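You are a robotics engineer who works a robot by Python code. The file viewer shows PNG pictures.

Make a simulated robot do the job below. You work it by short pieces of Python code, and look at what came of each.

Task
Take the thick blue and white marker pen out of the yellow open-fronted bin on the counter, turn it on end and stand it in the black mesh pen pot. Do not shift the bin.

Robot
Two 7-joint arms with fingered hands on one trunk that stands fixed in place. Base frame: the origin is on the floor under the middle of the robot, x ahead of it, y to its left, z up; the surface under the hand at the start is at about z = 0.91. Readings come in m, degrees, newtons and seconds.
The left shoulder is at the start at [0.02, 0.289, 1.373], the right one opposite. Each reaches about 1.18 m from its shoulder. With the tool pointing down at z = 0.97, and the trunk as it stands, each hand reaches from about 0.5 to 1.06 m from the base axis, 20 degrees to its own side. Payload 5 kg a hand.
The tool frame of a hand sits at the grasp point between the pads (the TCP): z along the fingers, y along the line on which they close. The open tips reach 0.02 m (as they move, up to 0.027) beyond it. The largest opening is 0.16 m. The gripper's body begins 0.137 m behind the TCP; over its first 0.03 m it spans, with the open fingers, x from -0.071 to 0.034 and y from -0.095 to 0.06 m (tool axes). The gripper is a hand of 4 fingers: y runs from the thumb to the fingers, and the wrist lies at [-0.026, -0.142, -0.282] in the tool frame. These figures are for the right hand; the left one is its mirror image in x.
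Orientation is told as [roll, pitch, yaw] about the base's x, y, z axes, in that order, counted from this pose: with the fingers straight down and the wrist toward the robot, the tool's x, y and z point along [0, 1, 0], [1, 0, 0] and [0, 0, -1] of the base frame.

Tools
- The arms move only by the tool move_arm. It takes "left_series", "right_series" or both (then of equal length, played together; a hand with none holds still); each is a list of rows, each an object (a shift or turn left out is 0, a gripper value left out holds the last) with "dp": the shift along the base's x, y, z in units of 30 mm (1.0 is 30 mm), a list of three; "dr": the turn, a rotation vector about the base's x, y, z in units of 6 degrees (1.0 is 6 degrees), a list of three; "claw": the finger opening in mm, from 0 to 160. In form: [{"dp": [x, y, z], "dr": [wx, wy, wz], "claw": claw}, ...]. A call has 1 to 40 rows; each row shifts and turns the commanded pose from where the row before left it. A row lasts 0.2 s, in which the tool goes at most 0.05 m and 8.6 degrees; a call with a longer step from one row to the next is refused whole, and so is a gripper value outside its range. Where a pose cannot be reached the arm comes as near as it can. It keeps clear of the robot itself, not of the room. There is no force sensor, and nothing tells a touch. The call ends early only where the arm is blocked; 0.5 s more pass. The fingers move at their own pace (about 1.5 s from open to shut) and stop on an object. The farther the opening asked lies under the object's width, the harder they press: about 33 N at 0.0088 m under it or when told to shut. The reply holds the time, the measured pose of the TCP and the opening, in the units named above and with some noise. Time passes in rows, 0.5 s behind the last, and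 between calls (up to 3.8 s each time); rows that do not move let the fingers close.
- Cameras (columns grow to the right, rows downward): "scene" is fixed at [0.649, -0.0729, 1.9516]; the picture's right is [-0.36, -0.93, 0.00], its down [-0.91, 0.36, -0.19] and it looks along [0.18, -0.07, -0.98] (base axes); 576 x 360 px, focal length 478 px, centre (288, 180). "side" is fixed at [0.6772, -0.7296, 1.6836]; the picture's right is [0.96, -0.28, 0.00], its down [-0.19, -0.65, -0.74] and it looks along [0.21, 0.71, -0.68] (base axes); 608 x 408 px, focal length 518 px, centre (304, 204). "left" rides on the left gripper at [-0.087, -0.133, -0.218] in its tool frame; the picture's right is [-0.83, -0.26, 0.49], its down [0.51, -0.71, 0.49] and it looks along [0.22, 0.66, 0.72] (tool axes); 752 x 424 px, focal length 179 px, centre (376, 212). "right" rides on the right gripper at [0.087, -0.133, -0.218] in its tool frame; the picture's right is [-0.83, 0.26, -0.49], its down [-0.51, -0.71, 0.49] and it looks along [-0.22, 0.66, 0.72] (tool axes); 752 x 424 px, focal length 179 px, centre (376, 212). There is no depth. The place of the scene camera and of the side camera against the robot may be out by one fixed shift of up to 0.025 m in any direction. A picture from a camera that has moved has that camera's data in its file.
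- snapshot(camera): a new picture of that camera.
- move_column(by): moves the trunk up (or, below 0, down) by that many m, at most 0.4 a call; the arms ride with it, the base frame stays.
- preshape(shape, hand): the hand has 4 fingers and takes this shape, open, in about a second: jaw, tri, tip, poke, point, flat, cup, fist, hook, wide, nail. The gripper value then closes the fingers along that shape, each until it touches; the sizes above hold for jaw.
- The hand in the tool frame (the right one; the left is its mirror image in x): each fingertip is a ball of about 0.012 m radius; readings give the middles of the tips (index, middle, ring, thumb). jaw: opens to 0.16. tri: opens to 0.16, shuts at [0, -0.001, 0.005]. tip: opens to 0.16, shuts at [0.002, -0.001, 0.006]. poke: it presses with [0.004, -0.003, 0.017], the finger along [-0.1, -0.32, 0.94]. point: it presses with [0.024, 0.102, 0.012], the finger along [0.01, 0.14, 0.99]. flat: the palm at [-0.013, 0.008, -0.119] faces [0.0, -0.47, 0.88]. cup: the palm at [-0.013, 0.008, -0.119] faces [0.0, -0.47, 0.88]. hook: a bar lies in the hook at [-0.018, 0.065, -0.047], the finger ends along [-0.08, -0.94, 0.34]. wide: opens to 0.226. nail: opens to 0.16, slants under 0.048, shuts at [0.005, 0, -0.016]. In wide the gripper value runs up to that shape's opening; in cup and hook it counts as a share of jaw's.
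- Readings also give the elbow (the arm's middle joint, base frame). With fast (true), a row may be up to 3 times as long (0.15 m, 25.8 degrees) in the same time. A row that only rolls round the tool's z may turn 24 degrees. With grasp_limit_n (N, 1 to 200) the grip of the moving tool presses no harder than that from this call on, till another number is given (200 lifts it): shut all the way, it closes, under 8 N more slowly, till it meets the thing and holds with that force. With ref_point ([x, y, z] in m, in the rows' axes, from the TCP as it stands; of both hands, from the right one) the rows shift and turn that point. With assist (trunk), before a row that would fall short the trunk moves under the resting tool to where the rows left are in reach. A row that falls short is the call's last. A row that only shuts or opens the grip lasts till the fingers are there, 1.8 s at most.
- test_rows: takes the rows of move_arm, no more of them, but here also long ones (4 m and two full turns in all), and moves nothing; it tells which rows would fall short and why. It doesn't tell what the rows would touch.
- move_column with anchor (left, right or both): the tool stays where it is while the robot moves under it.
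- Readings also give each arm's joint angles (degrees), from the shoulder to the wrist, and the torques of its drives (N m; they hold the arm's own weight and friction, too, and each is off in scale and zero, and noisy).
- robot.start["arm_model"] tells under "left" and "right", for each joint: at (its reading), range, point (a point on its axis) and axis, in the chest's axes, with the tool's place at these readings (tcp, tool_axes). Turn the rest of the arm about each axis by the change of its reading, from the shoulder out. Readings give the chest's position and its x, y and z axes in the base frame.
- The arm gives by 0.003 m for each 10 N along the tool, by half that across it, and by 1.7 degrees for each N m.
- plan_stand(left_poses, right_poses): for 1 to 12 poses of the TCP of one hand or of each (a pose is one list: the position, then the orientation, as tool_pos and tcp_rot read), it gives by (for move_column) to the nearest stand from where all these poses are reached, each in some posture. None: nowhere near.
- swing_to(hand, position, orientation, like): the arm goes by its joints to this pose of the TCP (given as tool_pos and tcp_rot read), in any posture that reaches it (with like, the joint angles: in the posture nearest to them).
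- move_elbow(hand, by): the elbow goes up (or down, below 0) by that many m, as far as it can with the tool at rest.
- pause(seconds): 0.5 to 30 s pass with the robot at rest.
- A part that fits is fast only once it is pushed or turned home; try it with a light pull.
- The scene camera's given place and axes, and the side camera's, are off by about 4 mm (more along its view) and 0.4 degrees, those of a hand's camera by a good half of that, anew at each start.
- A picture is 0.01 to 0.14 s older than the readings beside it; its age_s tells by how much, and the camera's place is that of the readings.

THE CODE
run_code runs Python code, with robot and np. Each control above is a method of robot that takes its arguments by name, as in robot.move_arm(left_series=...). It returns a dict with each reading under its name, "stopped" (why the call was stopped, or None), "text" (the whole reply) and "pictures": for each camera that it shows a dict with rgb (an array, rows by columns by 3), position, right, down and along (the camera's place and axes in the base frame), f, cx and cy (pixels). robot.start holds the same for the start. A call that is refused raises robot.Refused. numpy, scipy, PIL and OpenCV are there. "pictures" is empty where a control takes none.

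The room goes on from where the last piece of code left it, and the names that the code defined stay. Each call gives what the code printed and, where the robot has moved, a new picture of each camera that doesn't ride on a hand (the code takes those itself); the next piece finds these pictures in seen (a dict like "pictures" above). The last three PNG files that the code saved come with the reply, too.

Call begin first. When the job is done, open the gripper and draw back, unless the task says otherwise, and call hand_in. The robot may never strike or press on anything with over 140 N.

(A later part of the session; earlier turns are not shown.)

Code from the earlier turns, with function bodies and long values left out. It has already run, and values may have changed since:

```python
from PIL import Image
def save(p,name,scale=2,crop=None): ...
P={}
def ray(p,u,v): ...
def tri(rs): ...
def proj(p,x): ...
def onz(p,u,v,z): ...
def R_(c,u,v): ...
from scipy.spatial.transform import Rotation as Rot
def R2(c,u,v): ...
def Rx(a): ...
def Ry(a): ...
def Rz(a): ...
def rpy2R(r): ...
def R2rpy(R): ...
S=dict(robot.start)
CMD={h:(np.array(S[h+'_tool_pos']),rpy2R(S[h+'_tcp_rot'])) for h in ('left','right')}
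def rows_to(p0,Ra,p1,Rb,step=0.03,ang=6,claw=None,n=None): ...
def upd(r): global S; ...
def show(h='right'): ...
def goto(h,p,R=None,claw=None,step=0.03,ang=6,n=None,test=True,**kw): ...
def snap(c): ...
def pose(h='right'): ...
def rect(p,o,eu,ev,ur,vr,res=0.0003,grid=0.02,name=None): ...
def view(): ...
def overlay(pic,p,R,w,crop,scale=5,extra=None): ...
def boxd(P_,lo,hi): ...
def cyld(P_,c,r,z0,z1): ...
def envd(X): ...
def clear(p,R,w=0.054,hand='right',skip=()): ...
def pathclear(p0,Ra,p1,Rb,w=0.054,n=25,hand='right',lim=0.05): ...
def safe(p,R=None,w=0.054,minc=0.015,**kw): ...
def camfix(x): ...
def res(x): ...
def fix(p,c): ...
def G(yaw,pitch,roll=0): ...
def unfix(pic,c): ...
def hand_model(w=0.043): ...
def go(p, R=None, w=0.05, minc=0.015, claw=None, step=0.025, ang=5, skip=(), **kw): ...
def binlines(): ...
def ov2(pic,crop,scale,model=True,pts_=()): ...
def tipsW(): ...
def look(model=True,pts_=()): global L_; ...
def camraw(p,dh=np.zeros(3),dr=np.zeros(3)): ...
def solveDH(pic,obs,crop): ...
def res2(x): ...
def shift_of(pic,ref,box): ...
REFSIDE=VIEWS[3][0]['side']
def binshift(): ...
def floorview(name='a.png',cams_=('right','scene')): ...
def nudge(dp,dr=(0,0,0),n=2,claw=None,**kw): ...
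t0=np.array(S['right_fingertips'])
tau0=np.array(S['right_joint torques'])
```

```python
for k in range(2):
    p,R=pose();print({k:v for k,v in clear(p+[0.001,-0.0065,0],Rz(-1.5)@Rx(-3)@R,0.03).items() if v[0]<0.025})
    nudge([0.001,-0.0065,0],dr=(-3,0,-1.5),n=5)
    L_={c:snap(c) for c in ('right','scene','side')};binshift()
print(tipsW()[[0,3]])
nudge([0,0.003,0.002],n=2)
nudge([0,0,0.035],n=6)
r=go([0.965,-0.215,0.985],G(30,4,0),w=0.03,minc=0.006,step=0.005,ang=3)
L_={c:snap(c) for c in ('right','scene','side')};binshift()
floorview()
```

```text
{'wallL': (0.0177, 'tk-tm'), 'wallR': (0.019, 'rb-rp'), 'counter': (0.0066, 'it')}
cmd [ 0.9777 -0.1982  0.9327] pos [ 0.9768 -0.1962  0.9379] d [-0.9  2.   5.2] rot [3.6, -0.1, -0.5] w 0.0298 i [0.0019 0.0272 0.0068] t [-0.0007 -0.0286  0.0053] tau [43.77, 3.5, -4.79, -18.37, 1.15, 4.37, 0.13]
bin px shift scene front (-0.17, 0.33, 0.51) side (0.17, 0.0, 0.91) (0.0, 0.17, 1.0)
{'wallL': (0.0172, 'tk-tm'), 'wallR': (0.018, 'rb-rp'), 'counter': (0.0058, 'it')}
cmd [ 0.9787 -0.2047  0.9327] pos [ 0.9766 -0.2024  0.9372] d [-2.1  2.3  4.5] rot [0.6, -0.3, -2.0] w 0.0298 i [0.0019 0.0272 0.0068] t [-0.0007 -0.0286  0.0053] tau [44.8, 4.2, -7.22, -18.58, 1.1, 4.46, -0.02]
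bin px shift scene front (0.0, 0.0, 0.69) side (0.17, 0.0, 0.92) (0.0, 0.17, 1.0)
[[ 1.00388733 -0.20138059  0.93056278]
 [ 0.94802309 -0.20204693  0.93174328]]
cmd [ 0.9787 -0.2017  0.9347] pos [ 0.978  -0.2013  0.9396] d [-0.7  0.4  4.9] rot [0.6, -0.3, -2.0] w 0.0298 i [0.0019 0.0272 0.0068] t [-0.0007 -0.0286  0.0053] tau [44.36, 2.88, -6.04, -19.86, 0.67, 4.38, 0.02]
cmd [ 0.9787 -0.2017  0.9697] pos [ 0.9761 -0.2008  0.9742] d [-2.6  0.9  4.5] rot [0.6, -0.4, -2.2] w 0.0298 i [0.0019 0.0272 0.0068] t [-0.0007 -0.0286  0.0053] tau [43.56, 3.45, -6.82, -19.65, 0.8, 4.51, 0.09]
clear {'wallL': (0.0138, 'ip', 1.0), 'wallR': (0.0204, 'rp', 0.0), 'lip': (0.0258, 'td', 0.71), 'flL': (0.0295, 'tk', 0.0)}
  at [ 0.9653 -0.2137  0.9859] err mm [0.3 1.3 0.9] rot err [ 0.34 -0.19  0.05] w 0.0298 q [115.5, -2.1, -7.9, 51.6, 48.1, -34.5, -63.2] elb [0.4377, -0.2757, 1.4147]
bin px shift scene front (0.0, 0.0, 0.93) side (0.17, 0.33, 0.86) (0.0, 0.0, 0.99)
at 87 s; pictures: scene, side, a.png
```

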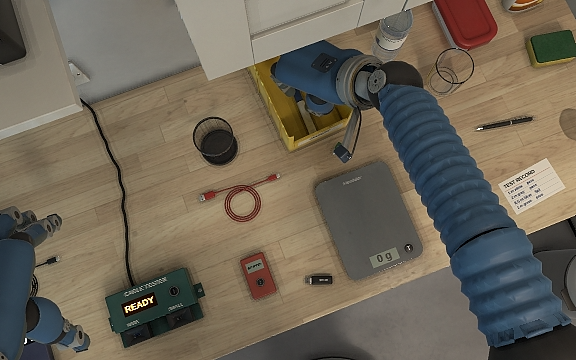

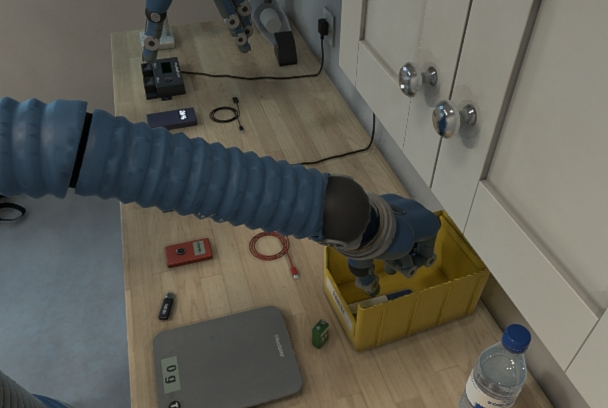

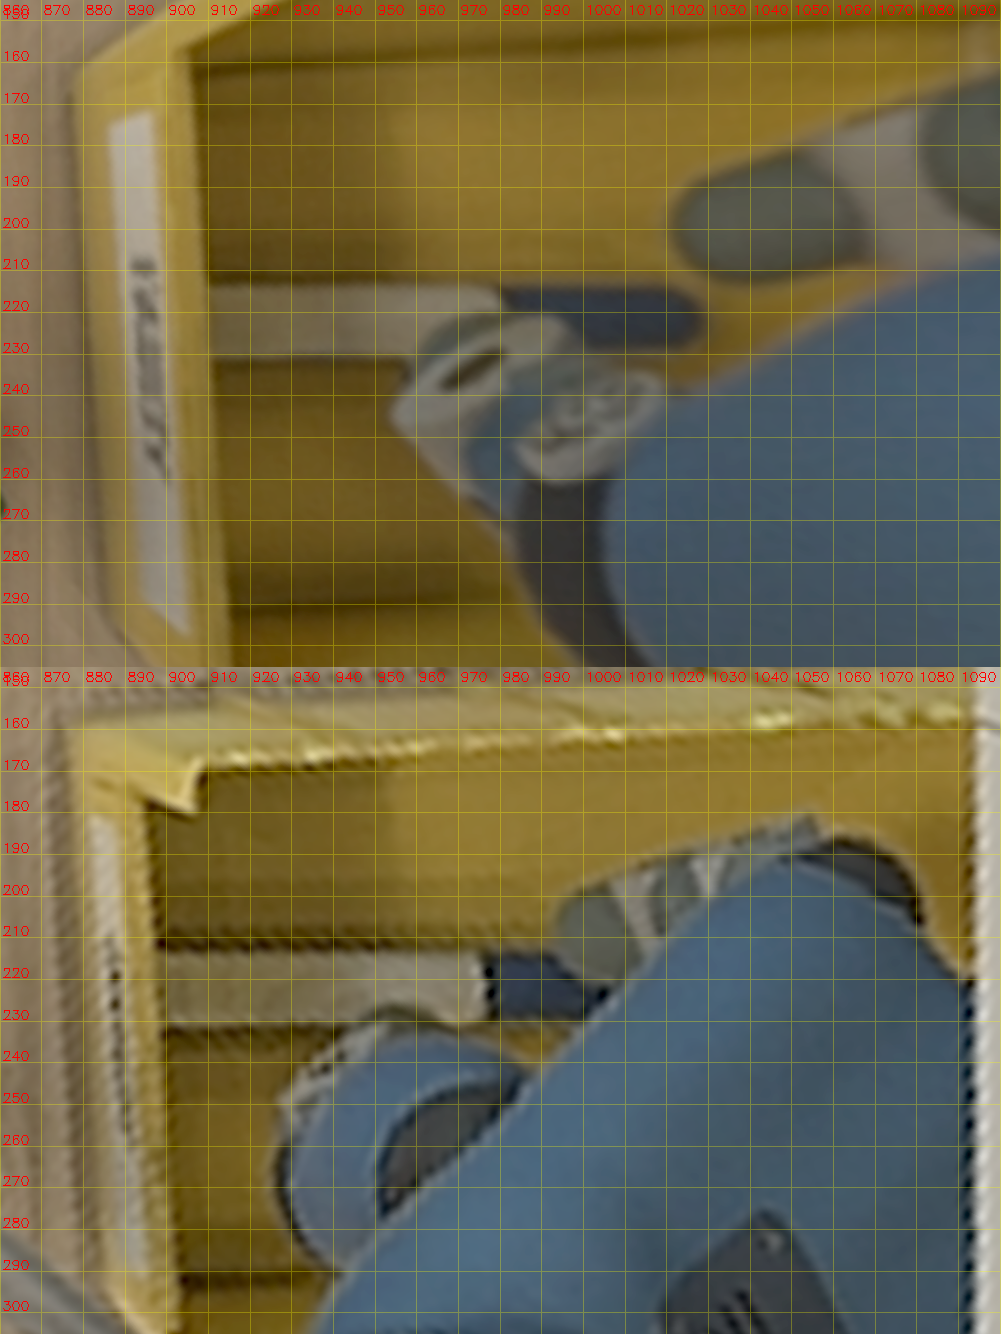

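```python
for yaw,pitch,roll,w,p in [(44,4,0,0.05,[0.965,-0.223,0.936]),(44,4,-1,0.05,[0.965,-0.223,0.936]),(47,4,0,0.035,[0.965,-0.224,0.936]),(50,4,0,0.018,[0.965,-0.224,0.936]),(50,4,-1,0.018,[0.965,-0.224,0.936])]:
    R=G(yaw,pitch,roll);p=np.array(p)
    c=clear(p,R,w);C,Rr,N=hand_model(w);X=p+C@R.T
    print(yaw,pitch,roll,w,{k:v for k,v in c.items() if v[0]<0.03},'tips',X[N.index('tt')].round(4),X[N.index('it')].round(4),'wrist',X[N.index('wr')].round(3))
    print('   ',robot.test_rows(right_series=rows_to(*CMD['right'],p,R,n=1))['text'].split('\n')[0])
r=go([0.965,-0.223,0.985],G(44,4,0),w=0.04,minc=0.006,step=0.004,ang=2.5)
r=r and go([0.965,-0.223,0.965],G(44,4,0),w=0.05,minc=0.005,step=0.004,claw=50)
look(pts_=[[0.957,-0.2222,0.924]]);binshift();print({k:v for k,v in clear(*pose(),0.05).items() if v[0]<0.03});print(tipsW()[[0,3]],CMD['right'][0])
```

```text
44 4 0 0.05 {'wallL': (0.0084, 'ip'), 'wallR': (0.011, 'tk'), 'lip': (0.0157, 'td-tk'), 'flR': (0.0127, 'tk'), 'counter': (0.0042, 'tt')} tips [ 0.9374 -0.2509  0.9297] [ 0.9917 -0.1967  0.9307] wrist [ 0.861 -0.34   1.211]
    every row is in reach
44 4 -1 0.05 {'wallL': (0.0075, 'ip'), 'wallR': (0.0124, 'tk'), 'lip': (0.0158, 'td-tk'), 'flR': (0.0136, 'tk'), 'counter': (0.0046, 'tt')} tips [ 0.9373 -0.2509  0.9301] [ 0.9917 -0.1968  0.9302] wrist [ 0.861 -0.335  1.213]
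    every row is in reach
47 4 0 0.035 {'wallL': (0.0102, 'ip'), 'wallR': (0.0097, 'tk'), 'lip': (0.0213, 'td-tk'), 'flR': (0.0156, 'tk'), 'counter': (0.0046, 'tt')} tips [ 0.944  -0.2478  0.9301] [ 0.9852 -0.2018  0.9302] wrist [ 0.868 -0.346  1.212]
    every row is in reach
50 4 0 0.018 {'wallL': (0.0119, 'ip'), 'wallR': (0.0101, 'tk'), 'lip': (0.0262, 'td-tk'), 'flR': (0.0199, 'tk-tm'), 'counter': (0.0047, 'it')} tips [ 0.9507 -0.2424  0.9306] [ 0.9786 -0.2073  0.9297] wrist [ 0.874 -0.349  1.212]
    every row is in reach
50 4 -1 0.018 {'wallL': (0.011, 'ip'), 'wallR': (0.0115, 'tk'), 'lip': (0.0266, 'td-tk'), 'flR': (0.0207, 'tk'), 'counter': (0.0044, 'it')} tips [ 0.9507 -0.2425  0.9309] [ 0.9786 -0.2074  0.9294] wrist [ 0.874 -0.345  1.214]
    every row is in reach
clear {'wallL': (0.0105, 'ip', 0.88), 'wallR': (0.0192, 'td', 1.0), 'lip': (0.0235, 'td', 0.0), 'flR': (0.0237, 'tk', 1.0), 'cab': (0.0254, 'wr', 1.0)}
  at [ 0.965  -0.2234  0.9854] err mm [ 0.  -0.4  0.4] rot err [ 0.07  0.04 -0.07] w 0.0298 q [110.2, 1.8, -5.8, 39.8, 44.2, -47.1, -71.5] elb [0.453, -0.3079, 1.3741]
clear {'wallL': (0.0084, 'ip', 0.88), 'wallR': (0.0115, 'tk', 1.0), 'lip': (0.0181, 'td', 1.0), 'flR': (0.0131, 'tk', 1.0), 'cab': (0.0252, 'wr', 0.0)}
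  at [ 0.9653 -0.2229  0.9633] err mm [ 0.3  0.1 -1.7] rot err [ 0.08  0.18 -0.16] w 0.0479 q [108.7, 2.1, -5.0, 39.7, 44.3, -45.8, -72.6] elb [0.4545, -0.3071, 1.3639]
bin px shift scene front (0.0, 0.0, 0.97) side (0.33, 1.5, 0.71) (0.0, 0.0, 0.99)
{'wallL': (0.0085, 'ip'), 'wallR': (0.0114, 'tk'), 'lip': (0.0182, 'td'), 'flR': (0.0133, 'tk')}
[[ 0.99055764 -0.19758537  0.95900219]
 [ 0.93784252 -0.25047584  0.95632361]] [ 0.9673 -0.2248  0.9592]
at 90 s; pictures: scene, side, a.png, b.png, c.png
```

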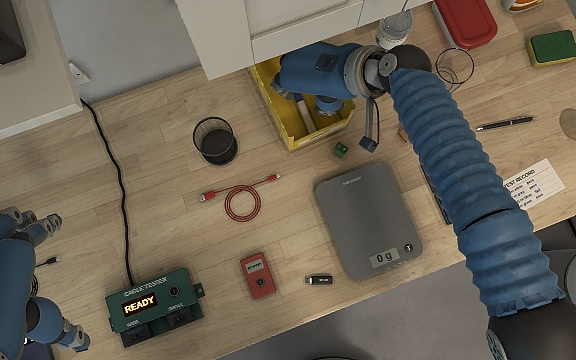

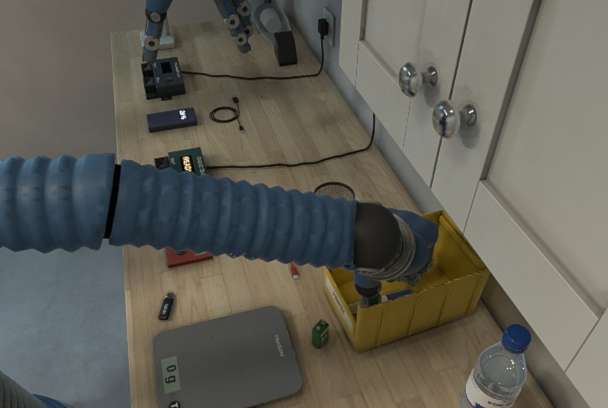

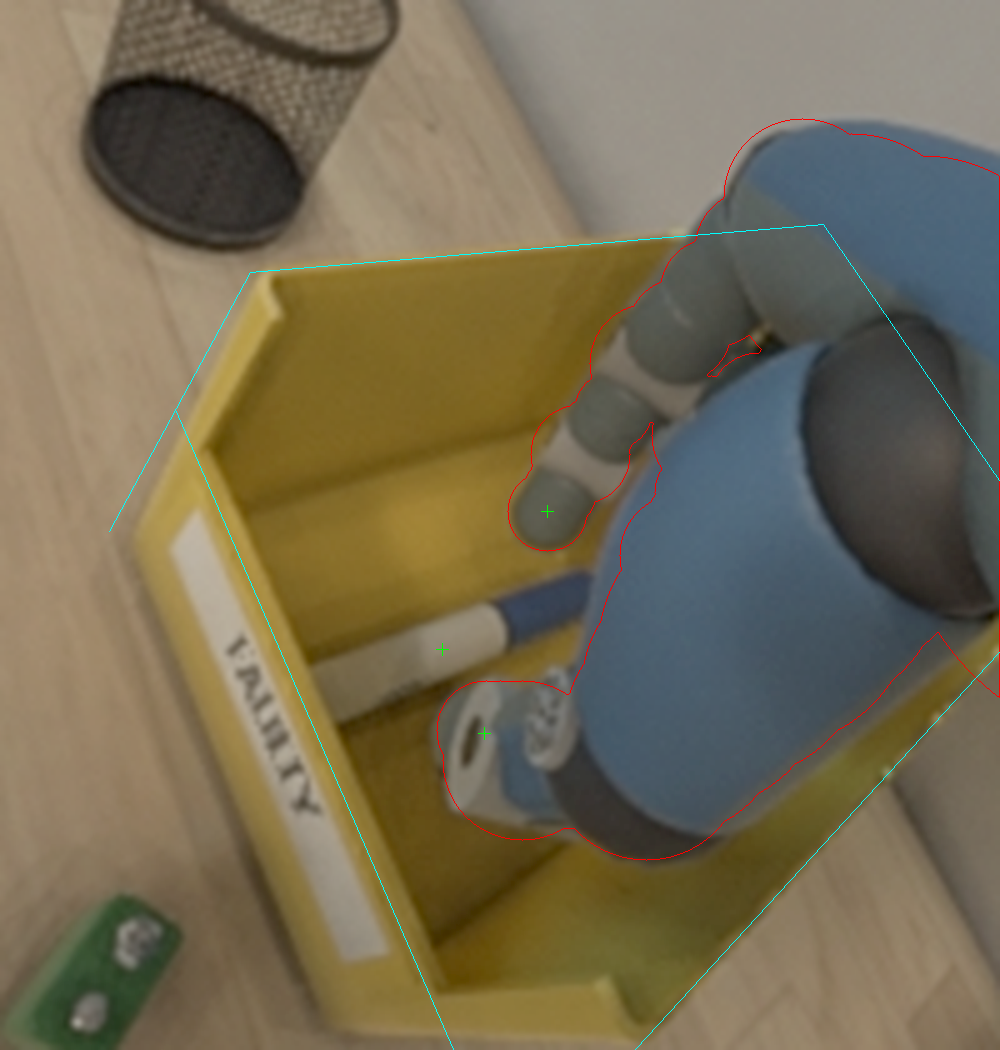

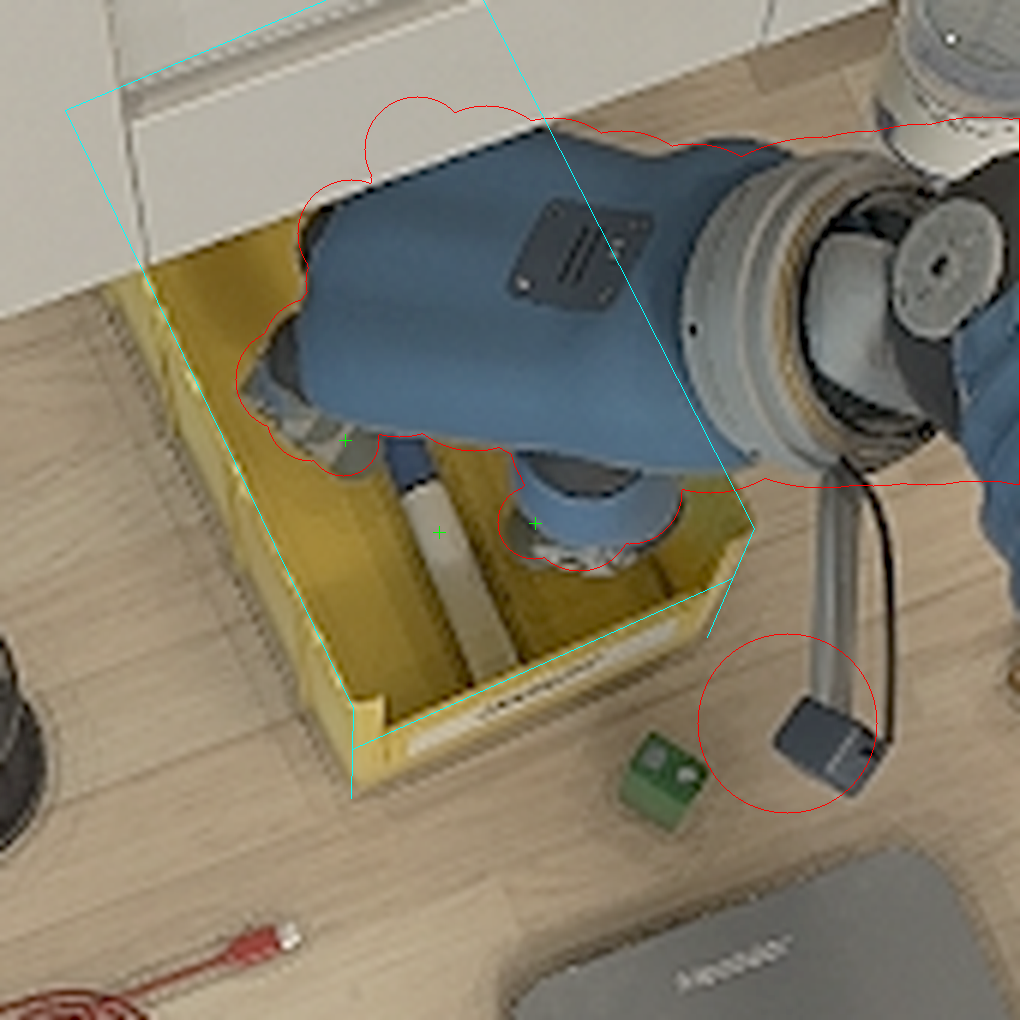

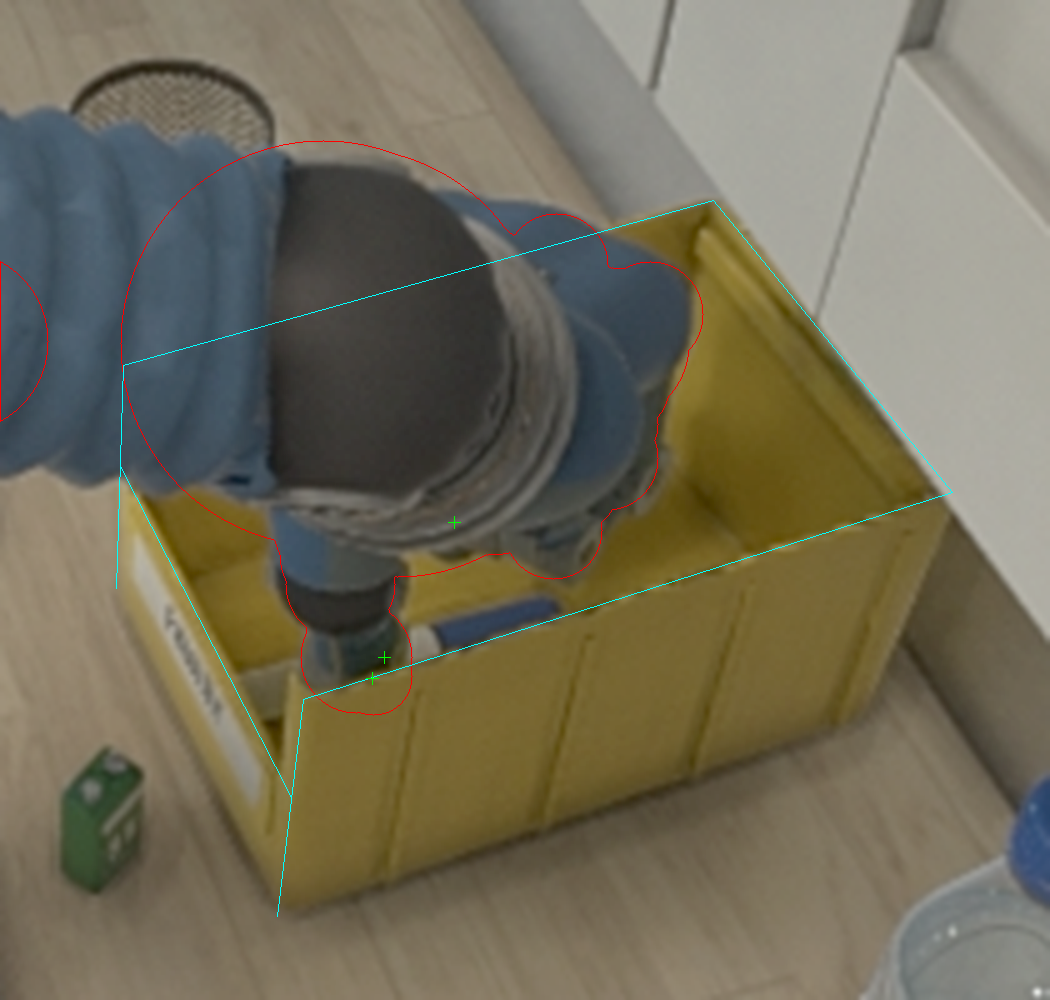

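```python
nudge([0,0.0005,-0.012],n=4)
nudge([0,0,-0.007],n=3)
t0=np.array(S['right_fingertips']);tau0=np.array(S['right_joint torques'])
for i in range(3):
    nudge([0,0,-0.0017],n=2)
    t=np.array(S['right_fingertips']);tau=np.array(S['right_joint torques'])
    if np.abs(t-t0).max()>1e-4: print('contact?');break
look(model=False);binshift();print({k:v for k,v in clear(*pose(),0.048).items() if v[0]<0.03});print(tipsW()[[0,3]],CMD['right'][0])
```

```text
cmd [ 0.9673 -0.2243  0.9472] pos [ 0.9657 -0.223   0.9519] d [-1.6  1.3  4.7] rot [-2.6, -2.8, 43.9] w 0.0479 i [0.001  0.0355 0.006 ] t [-0.0006 -0.0392  0.0051] tau [44.67, 0.63, 1.6, -21.37, 3.49, 1.32, 0.09]
cmd [ 0.9673 -0.2243  0.9402] pos [ 0.9651 -0.2226  0.9437] d [-2.2  1.7  3.5] rot [-2.6, -2.8, 43.9] w 0.0479 i [0.001  0.0355 0.006 ] t [-0.0006 -0.0392  0.0051] tau [44.8, 1.49, 2.07, -21.74, 3.8, 1.62, 0.06]
cmd [ 0.9673 -0.2243  0.9385] pos [ 0.9654 -0.2234  0.9426] d [-1.9  0.9  4.1] rot [-2.6, -2.8, 43.9] w 0.0479 i [0.001  0.0355 0.006 ] t [-0.0006 -0.0392  0.0051] tau [44.93, 0.69, 1.29, -22.93, 3.53, 1.35, 0.01]
cmd [ 0.9673 -0.2243  0.9368] pos [ 0.9653 -0.2233  0.9425] d [-2.   1.   5.7] rot [-2.6, -2.8, 43.9] w 0.0479 i [0.001  0.0355 0.006 ] t [-0.0006 -0.0392  0.0051] tau [44.17, 1.24, 0.86, -22.15, 3.55, 1.5, 0.2]
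cmd [ 0.9673 -0.2243  0.9351] pos [ 0.9654 -0.2229  0.9407] d [-1.9  1.4  5.6] rot [-2.6, -2.8, 43.9] w 0.0479 i [0.001  0.0355 0.006 ] t [-0.0006 -0.0392  0.0051] tau [43.93, 1.17, 2.54, -21.87, 3.53, 1.58, 0.08]
bin px shift scene front (0.0, 0.0, 0.97) side (0.5, 1.67, 0.7) (0.0, 0.0, 0.99)
{'wallL': (0.0088, 'ip'), 'wallR': (0.0114, 'tk'), 'lip': (0.0174, 'td-tk'), 'flR': (0.0136, 'tk'), 'counter': (0.009, 'tt')}
[[ 0.99065764 -0.19758537  0.93640219]
 [ 0.93794252 -0.25047584  0.93372361]] [ 0.9673 -0.2243  0.9351]
at 94 s; pictures: scene, side, a.png, b.png, c.png
```

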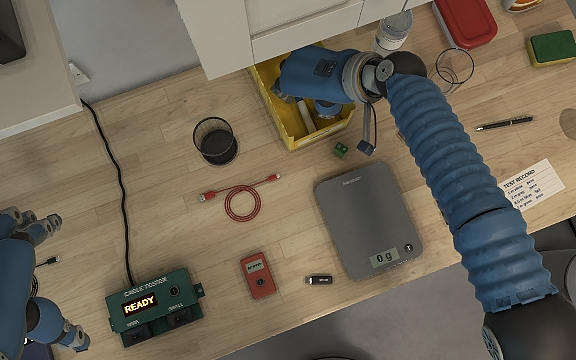

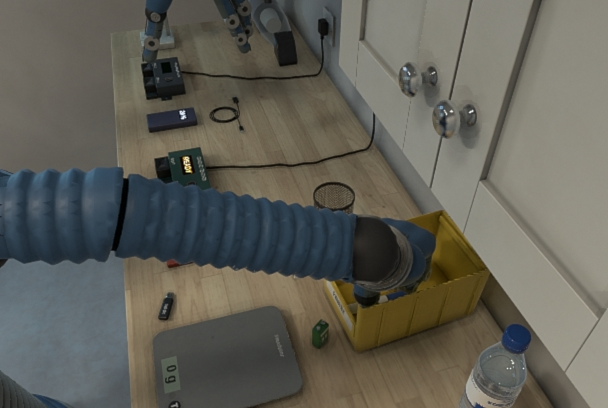

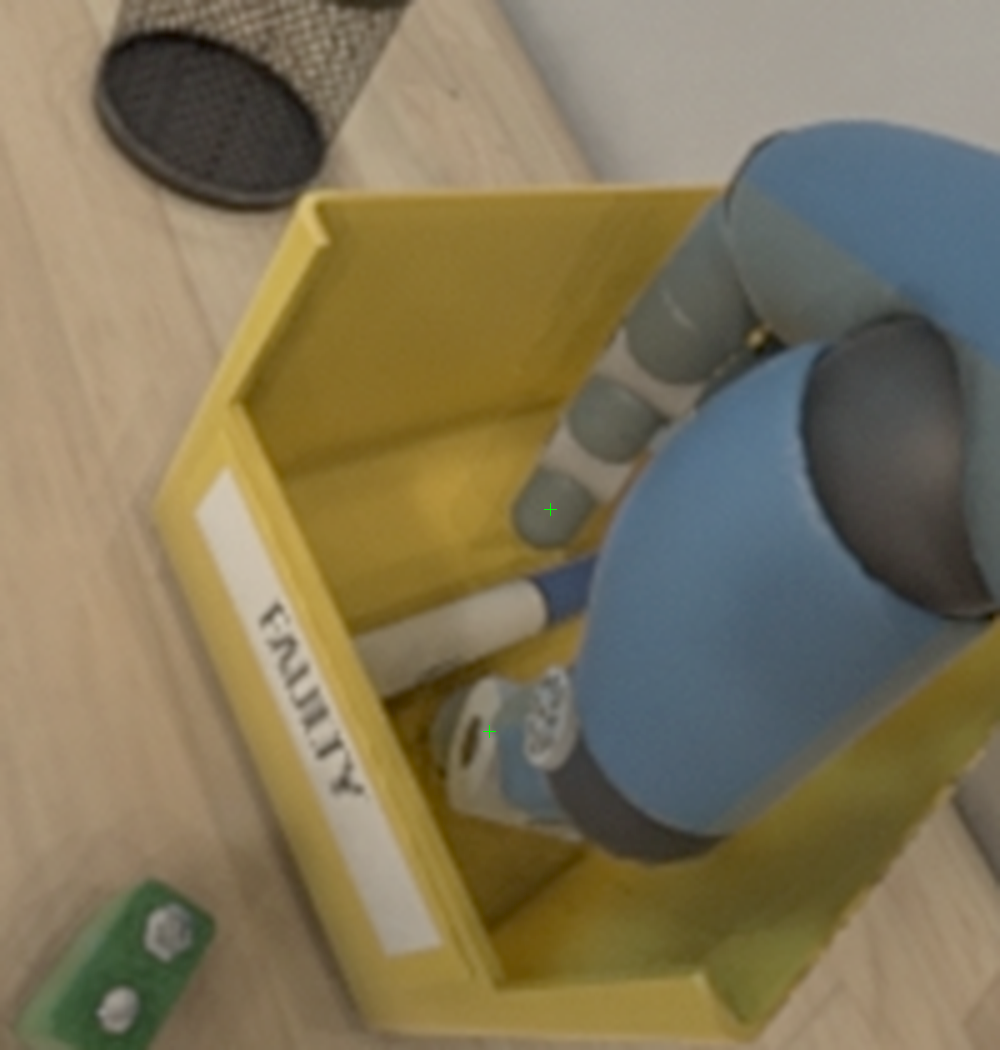

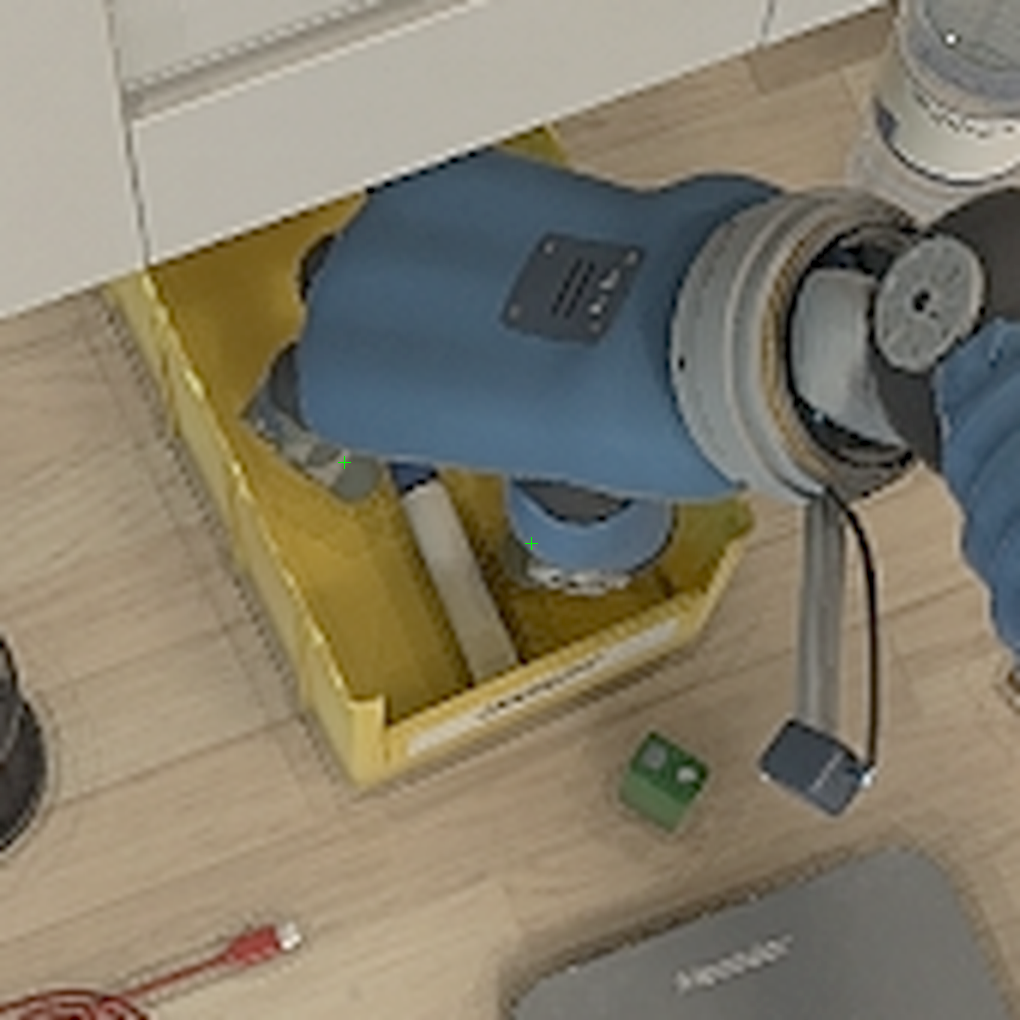

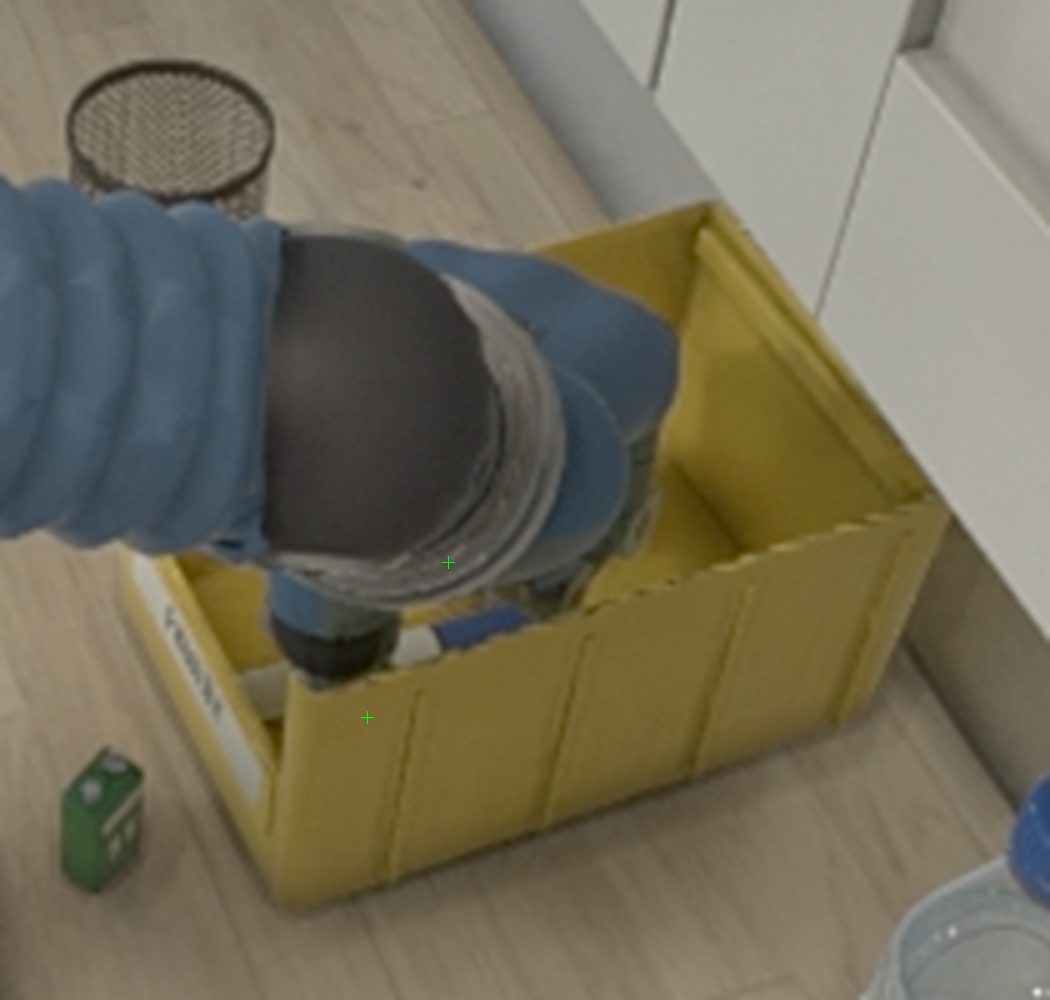

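```python
nudge([0,0,-0.002],n=2)
ims=[]
for cl in (38,32,27):
    nudge([0,0,0],dr=(0,0,1.3),n=3,claw=cl,grasp_limit_n=4)
    L_={c:snap(c) for c in ('right','scene','side')};binshift()
    ims.append(np.hstack([ov2(L_['right'],(310,190,410,290),5,False),ov2(L_['scene'],(260,60,360,160),5,False)]))
Image.fromarray(np.vstack(ims)).save('a.png')
```

```text
cmd [ 0.9673 -0.2243  0.9331] pos [ 0.9652 -0.223   0.9381] d [-2.1  1.3  5. ] rot [-2.6, -2.8, 43.9] w 0.0479 i [0.001  0.0355 0.006 ] t [-0.0006 -0.0392  0.0051] tau [44.54, 0.7, 1.2, -21.79, 3.65, 1.52, 0.07]
cmd [ 0.9673 -0.2243  0.9331] pos [ 0.9655 -0.2228  0.9375] d [-1.8  1.5  4.4] rot [-2.5, -2.8, 45.0] w 0.039 i [0.0017 0.0305 0.0062] t [-0.0002 -0.0329  0.0055] tau [45.61, 1.63, 1.11, -22.49, 3.67, 1.3, 0.09]
bin px shift scene front (0.0, 0.0, 0.97) side (0.33, 1.67, 0.7) (0.0, 0.0, 0.99)
cmd [ 0.9673 -0.2243  0.9331] pos [ 0.9655 -0.223   0.9378] d [-1.8  1.3  4.7] rot [-2.7, -3.1, 46.8] w 0.0335 i [0.0025 0.0294 0.0066] t [-0.0004 -0.0263  0.004 ] tau [44.6, -0.2, 2.28, -22.08, 3.53, 1.34, 0.08]
bin px shift scene front (0.0, 0.0, 0.98) side (0.5, 2.0, 0.69) (0.0, 0.0, 0.99)
cmd [ 0.9673 -0.2243  0.9331] pos [ 0.9653 -0.2229  0.9377] d [-2.   1.4  4.6] rot [-2.5, -2.7, 47.8] w 0.0263 i [0.0014 0.0261 0.0068] t [ 0.0002 -0.0271  0.0056] tau [45.52, 0.18, 1.68, -21.62, 3.74, 1.27, 0.01]
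bin px shift scene front (0.0, 0.0, 0.98) side (0.5, 2.0, 0.7) (0.0, 0.0, 0.99)
at 99 s; pictures: scene, side, a.png
```

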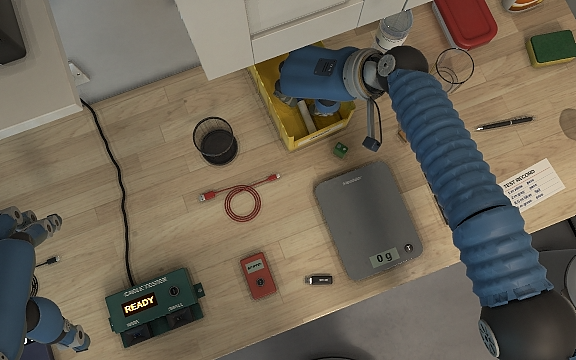

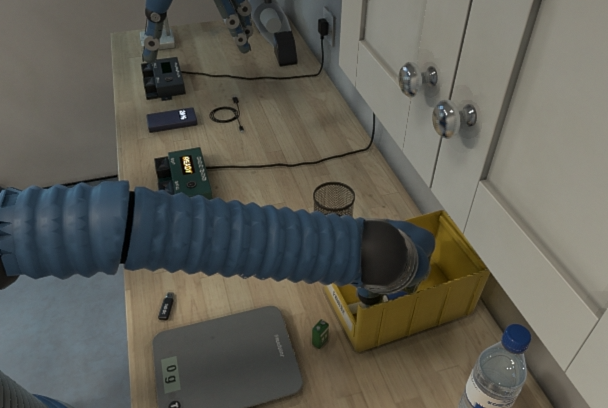

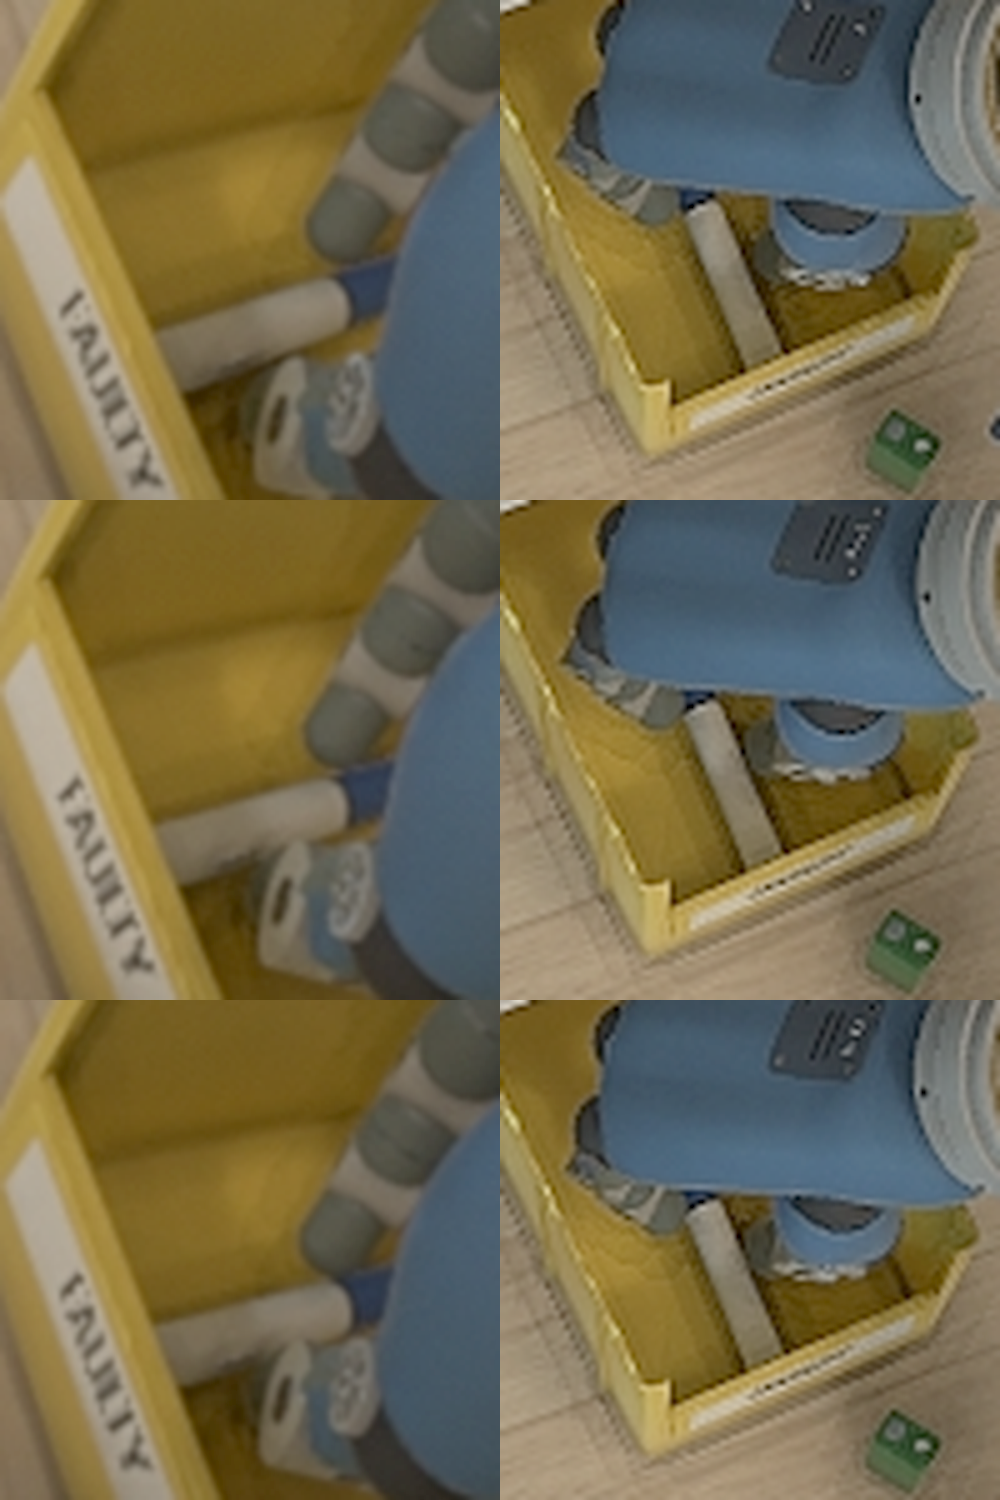

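```python
ims=[]
for cl in (23,19,15):
    nudge([0,0,0],dr=(0,0,0.7),n=4,claw=cl,grasp_limit_n=4)
    L_={c:snap(c) for c in ('right','scene','side')};binshift()
    ims.append(np.hstack([ov2(L_['right'],(310,190,410,290),5,False),ov2(L_['scene'],(260,60,360,160),5,False)]))
    sh=shift_of(L_['scene'],P['scene'],(283,136,312,155))
    if abs(sh[0])+abs(sh[1])>0.5: break
Image.fromarray(np.vstack(ims)).save('a.png')
```

```text
cmd [ 0.9673 -0.2243  0.9331] pos [ 0.9645 -0.2239  0.9397] d [-2.8  0.4  6.6] rot [-2.7, -3.1, 48.9] w 0.0244 i [0.0016 0.0241 0.0066] t [-0.0003 -0.0262  0.0042] tau [44.5, 2.13, 2.92, -22.0, 4.1, 1.13, 0.22]
bin px shift scene front (0.0, 0.0, 0.98) side (0.5, 2.0, 0.71) (0.0, 0.0, 0.99)
cmd [ 0.9673 -0.2243  0.9331] pos [ 0.9644 -0.2221  0.9387] d [-2.9  2.2  5.6] rot [-2.5, -3.2, 49.6] w 0.0233 i [0.0027 0.0201 0.0051] t [-0.0004 -0.0216  0.003 ] tau [44.97, 1.61, 1.97, -21.34, 4.14, 1.24, 0.08]
bin px shift scene front (0.0, 0.0, 0.98) side (0.5, 2.0, 0.71) (0.0, 0.0, 0.99)
cmd [ 0.9673 -0.2243  0.9331] pos [ 0.9645 -0.2225  0.939 ] d [-2.8  1.8  5.9] rot [-2.5, -3.0, 50.1] w 0.0233 i [0.0027 0.0201 0.0051] t [-0.0004 -0.0216  0.003 ] tau [45.33, 1.89, 1.8, -21.25, 3.59, 1.13, 0.08]
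bin px shift scene front (0.0, 0.0, 0.99) side (0.33, 1.83, 0.72) (0.0, 0.0, 0.98)
at 102 s; pictures: scene, side, a.png
```

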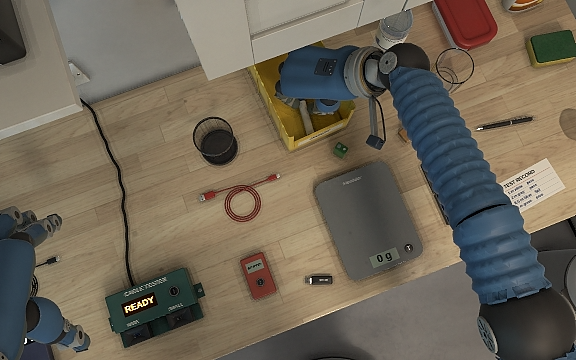

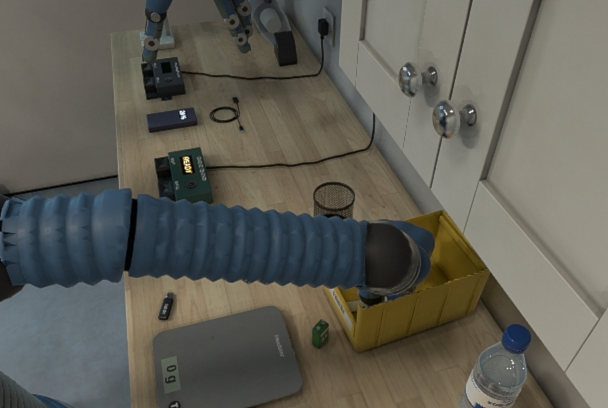

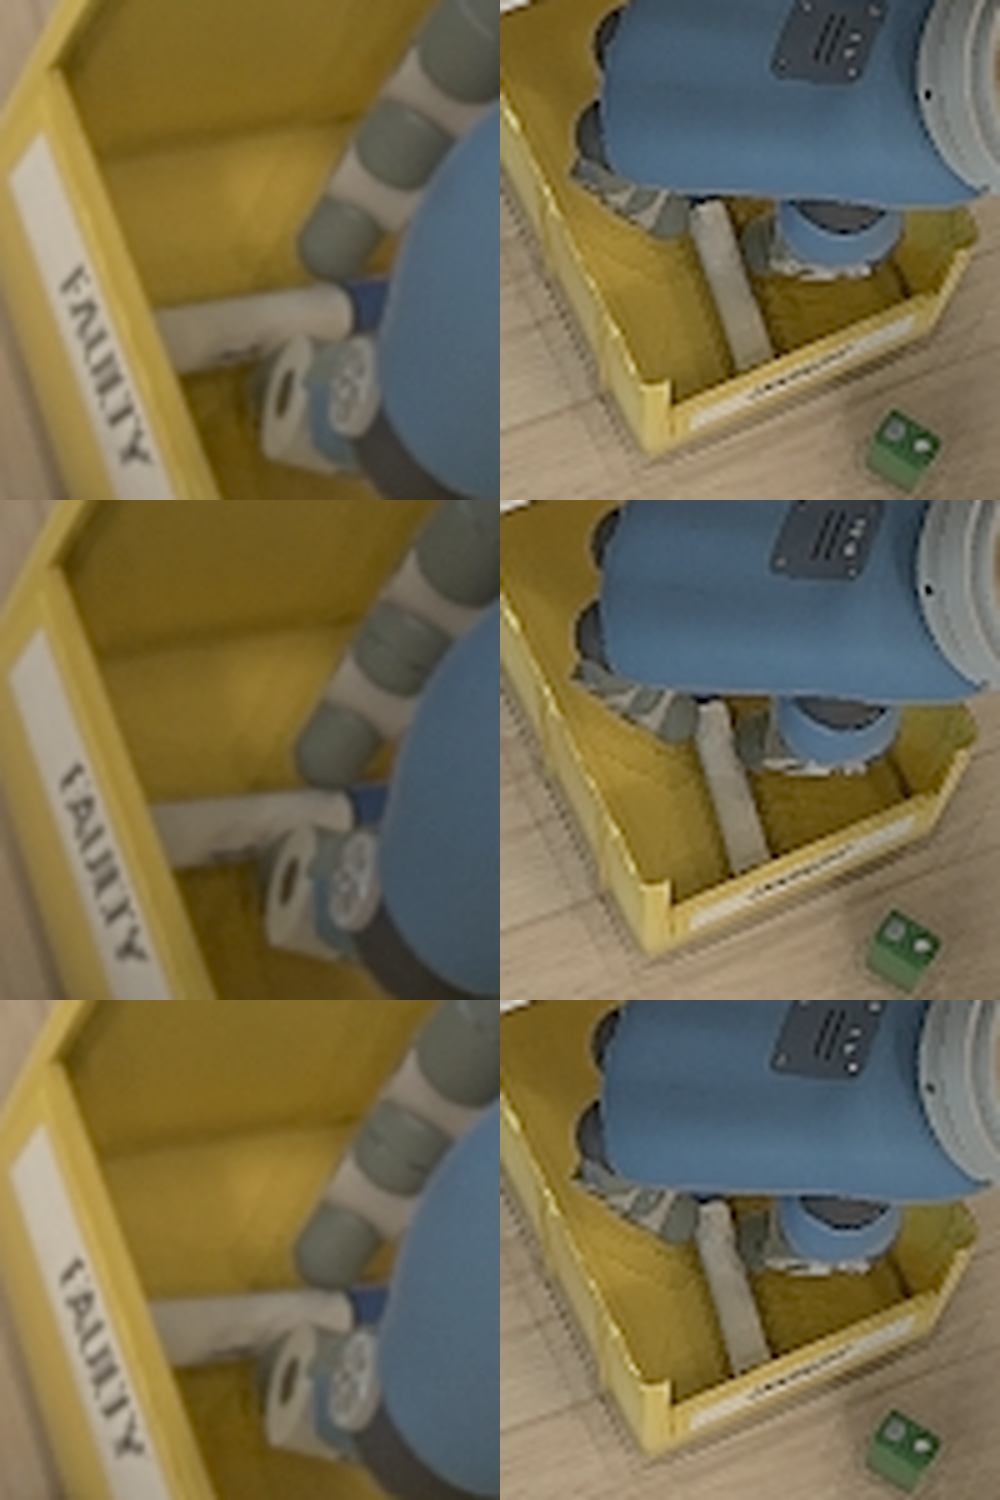

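```python
p,R=pose()
print(pathclear(p,R,p+[0,0,0.002],Rz(-28)@R,0.022,lim=0.025))
nudge([0,0,0.002],n=2)
ims=[]
for k in range(2):
    nudge([0,0,0],dr=(0,0,-14),n=8)
    L_={c:snap(c) for c in ('right','scene','side')};binshift()
    ims.append(np.hstack([ov2(L_['right'],(310,190,430,310),5,False),ov2(L_['scene'],(250,40,370,160),5,False)]))
    sh=shift_of(L_['side'],REFSIDE,(455,295,485,322))
    if abs(sh[0])+abs(sh[1])>0.6: break
Image.fromarray(np.vstack(ims)).save('b.png');floorview()
```

```text
{'wallL': (0.0102, 'ip', 0.0), 'wallR': (0.01, 'tk', 0.0), 'lip': (0.0142, 'td-tk', 1.0), 'flR': (0.0187, 'tk', 0.12), 'counter': (0.0078, 'tt', 0.0)}
cmd [ 0.9673 -0.2243  0.9351] pos [ 0.9657 -0.2238  0.938 ] d [-1.6  0.5  2.9] rot [-2.5, -3.0, 50.1] w 0.0233 i [0.0027 0.0201 0.0051] t [-0.0004 -0.0216  0.003 ] tau [45.7, 0.38, 2.54, -20.38, 3.94, 0.94, -0.05]
cmd [ 0.9673 -0.2243  0.9351] pos [ 0.965  -0.2224  0.9407] d [-2.3  1.9  5.6] rot [-2.5, -3.0, 35.9] w 0.0185 i [0.0036 0.0172 0.0052] t [-0.0001 -0.0188  0.0027] tau [44.22, 1.66, 0.8, -21.33, 2.97, 1.52, 0.1]
bin px shift scene front (0.0, 0.0, 0.95) side (0.33, 1.0, 0.72) (0.0, 0.0, 0.99)
cmd [ 0.9673 -0.2243  0.9351] pos [ 0.9661 -0.2218  0.9395] d [-1.2  2.5  4.4] rot [-2.4, -3.2, 22.2] w 0.0153 i [0.0038 0.0177 0.0057] t [ 0.0001 -0.0176  0.0043] tau [43.29, 0.77, -1.87, -21.27, 1.68, 2.44, 0.1]
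bin px shift scene front (0.0, 0.0, 0.91) side (0.17, 0.33, 0.84) (0.0, 0.0, 0.99)
at 107 s; pictures: scene, side, b.png, a.png
```

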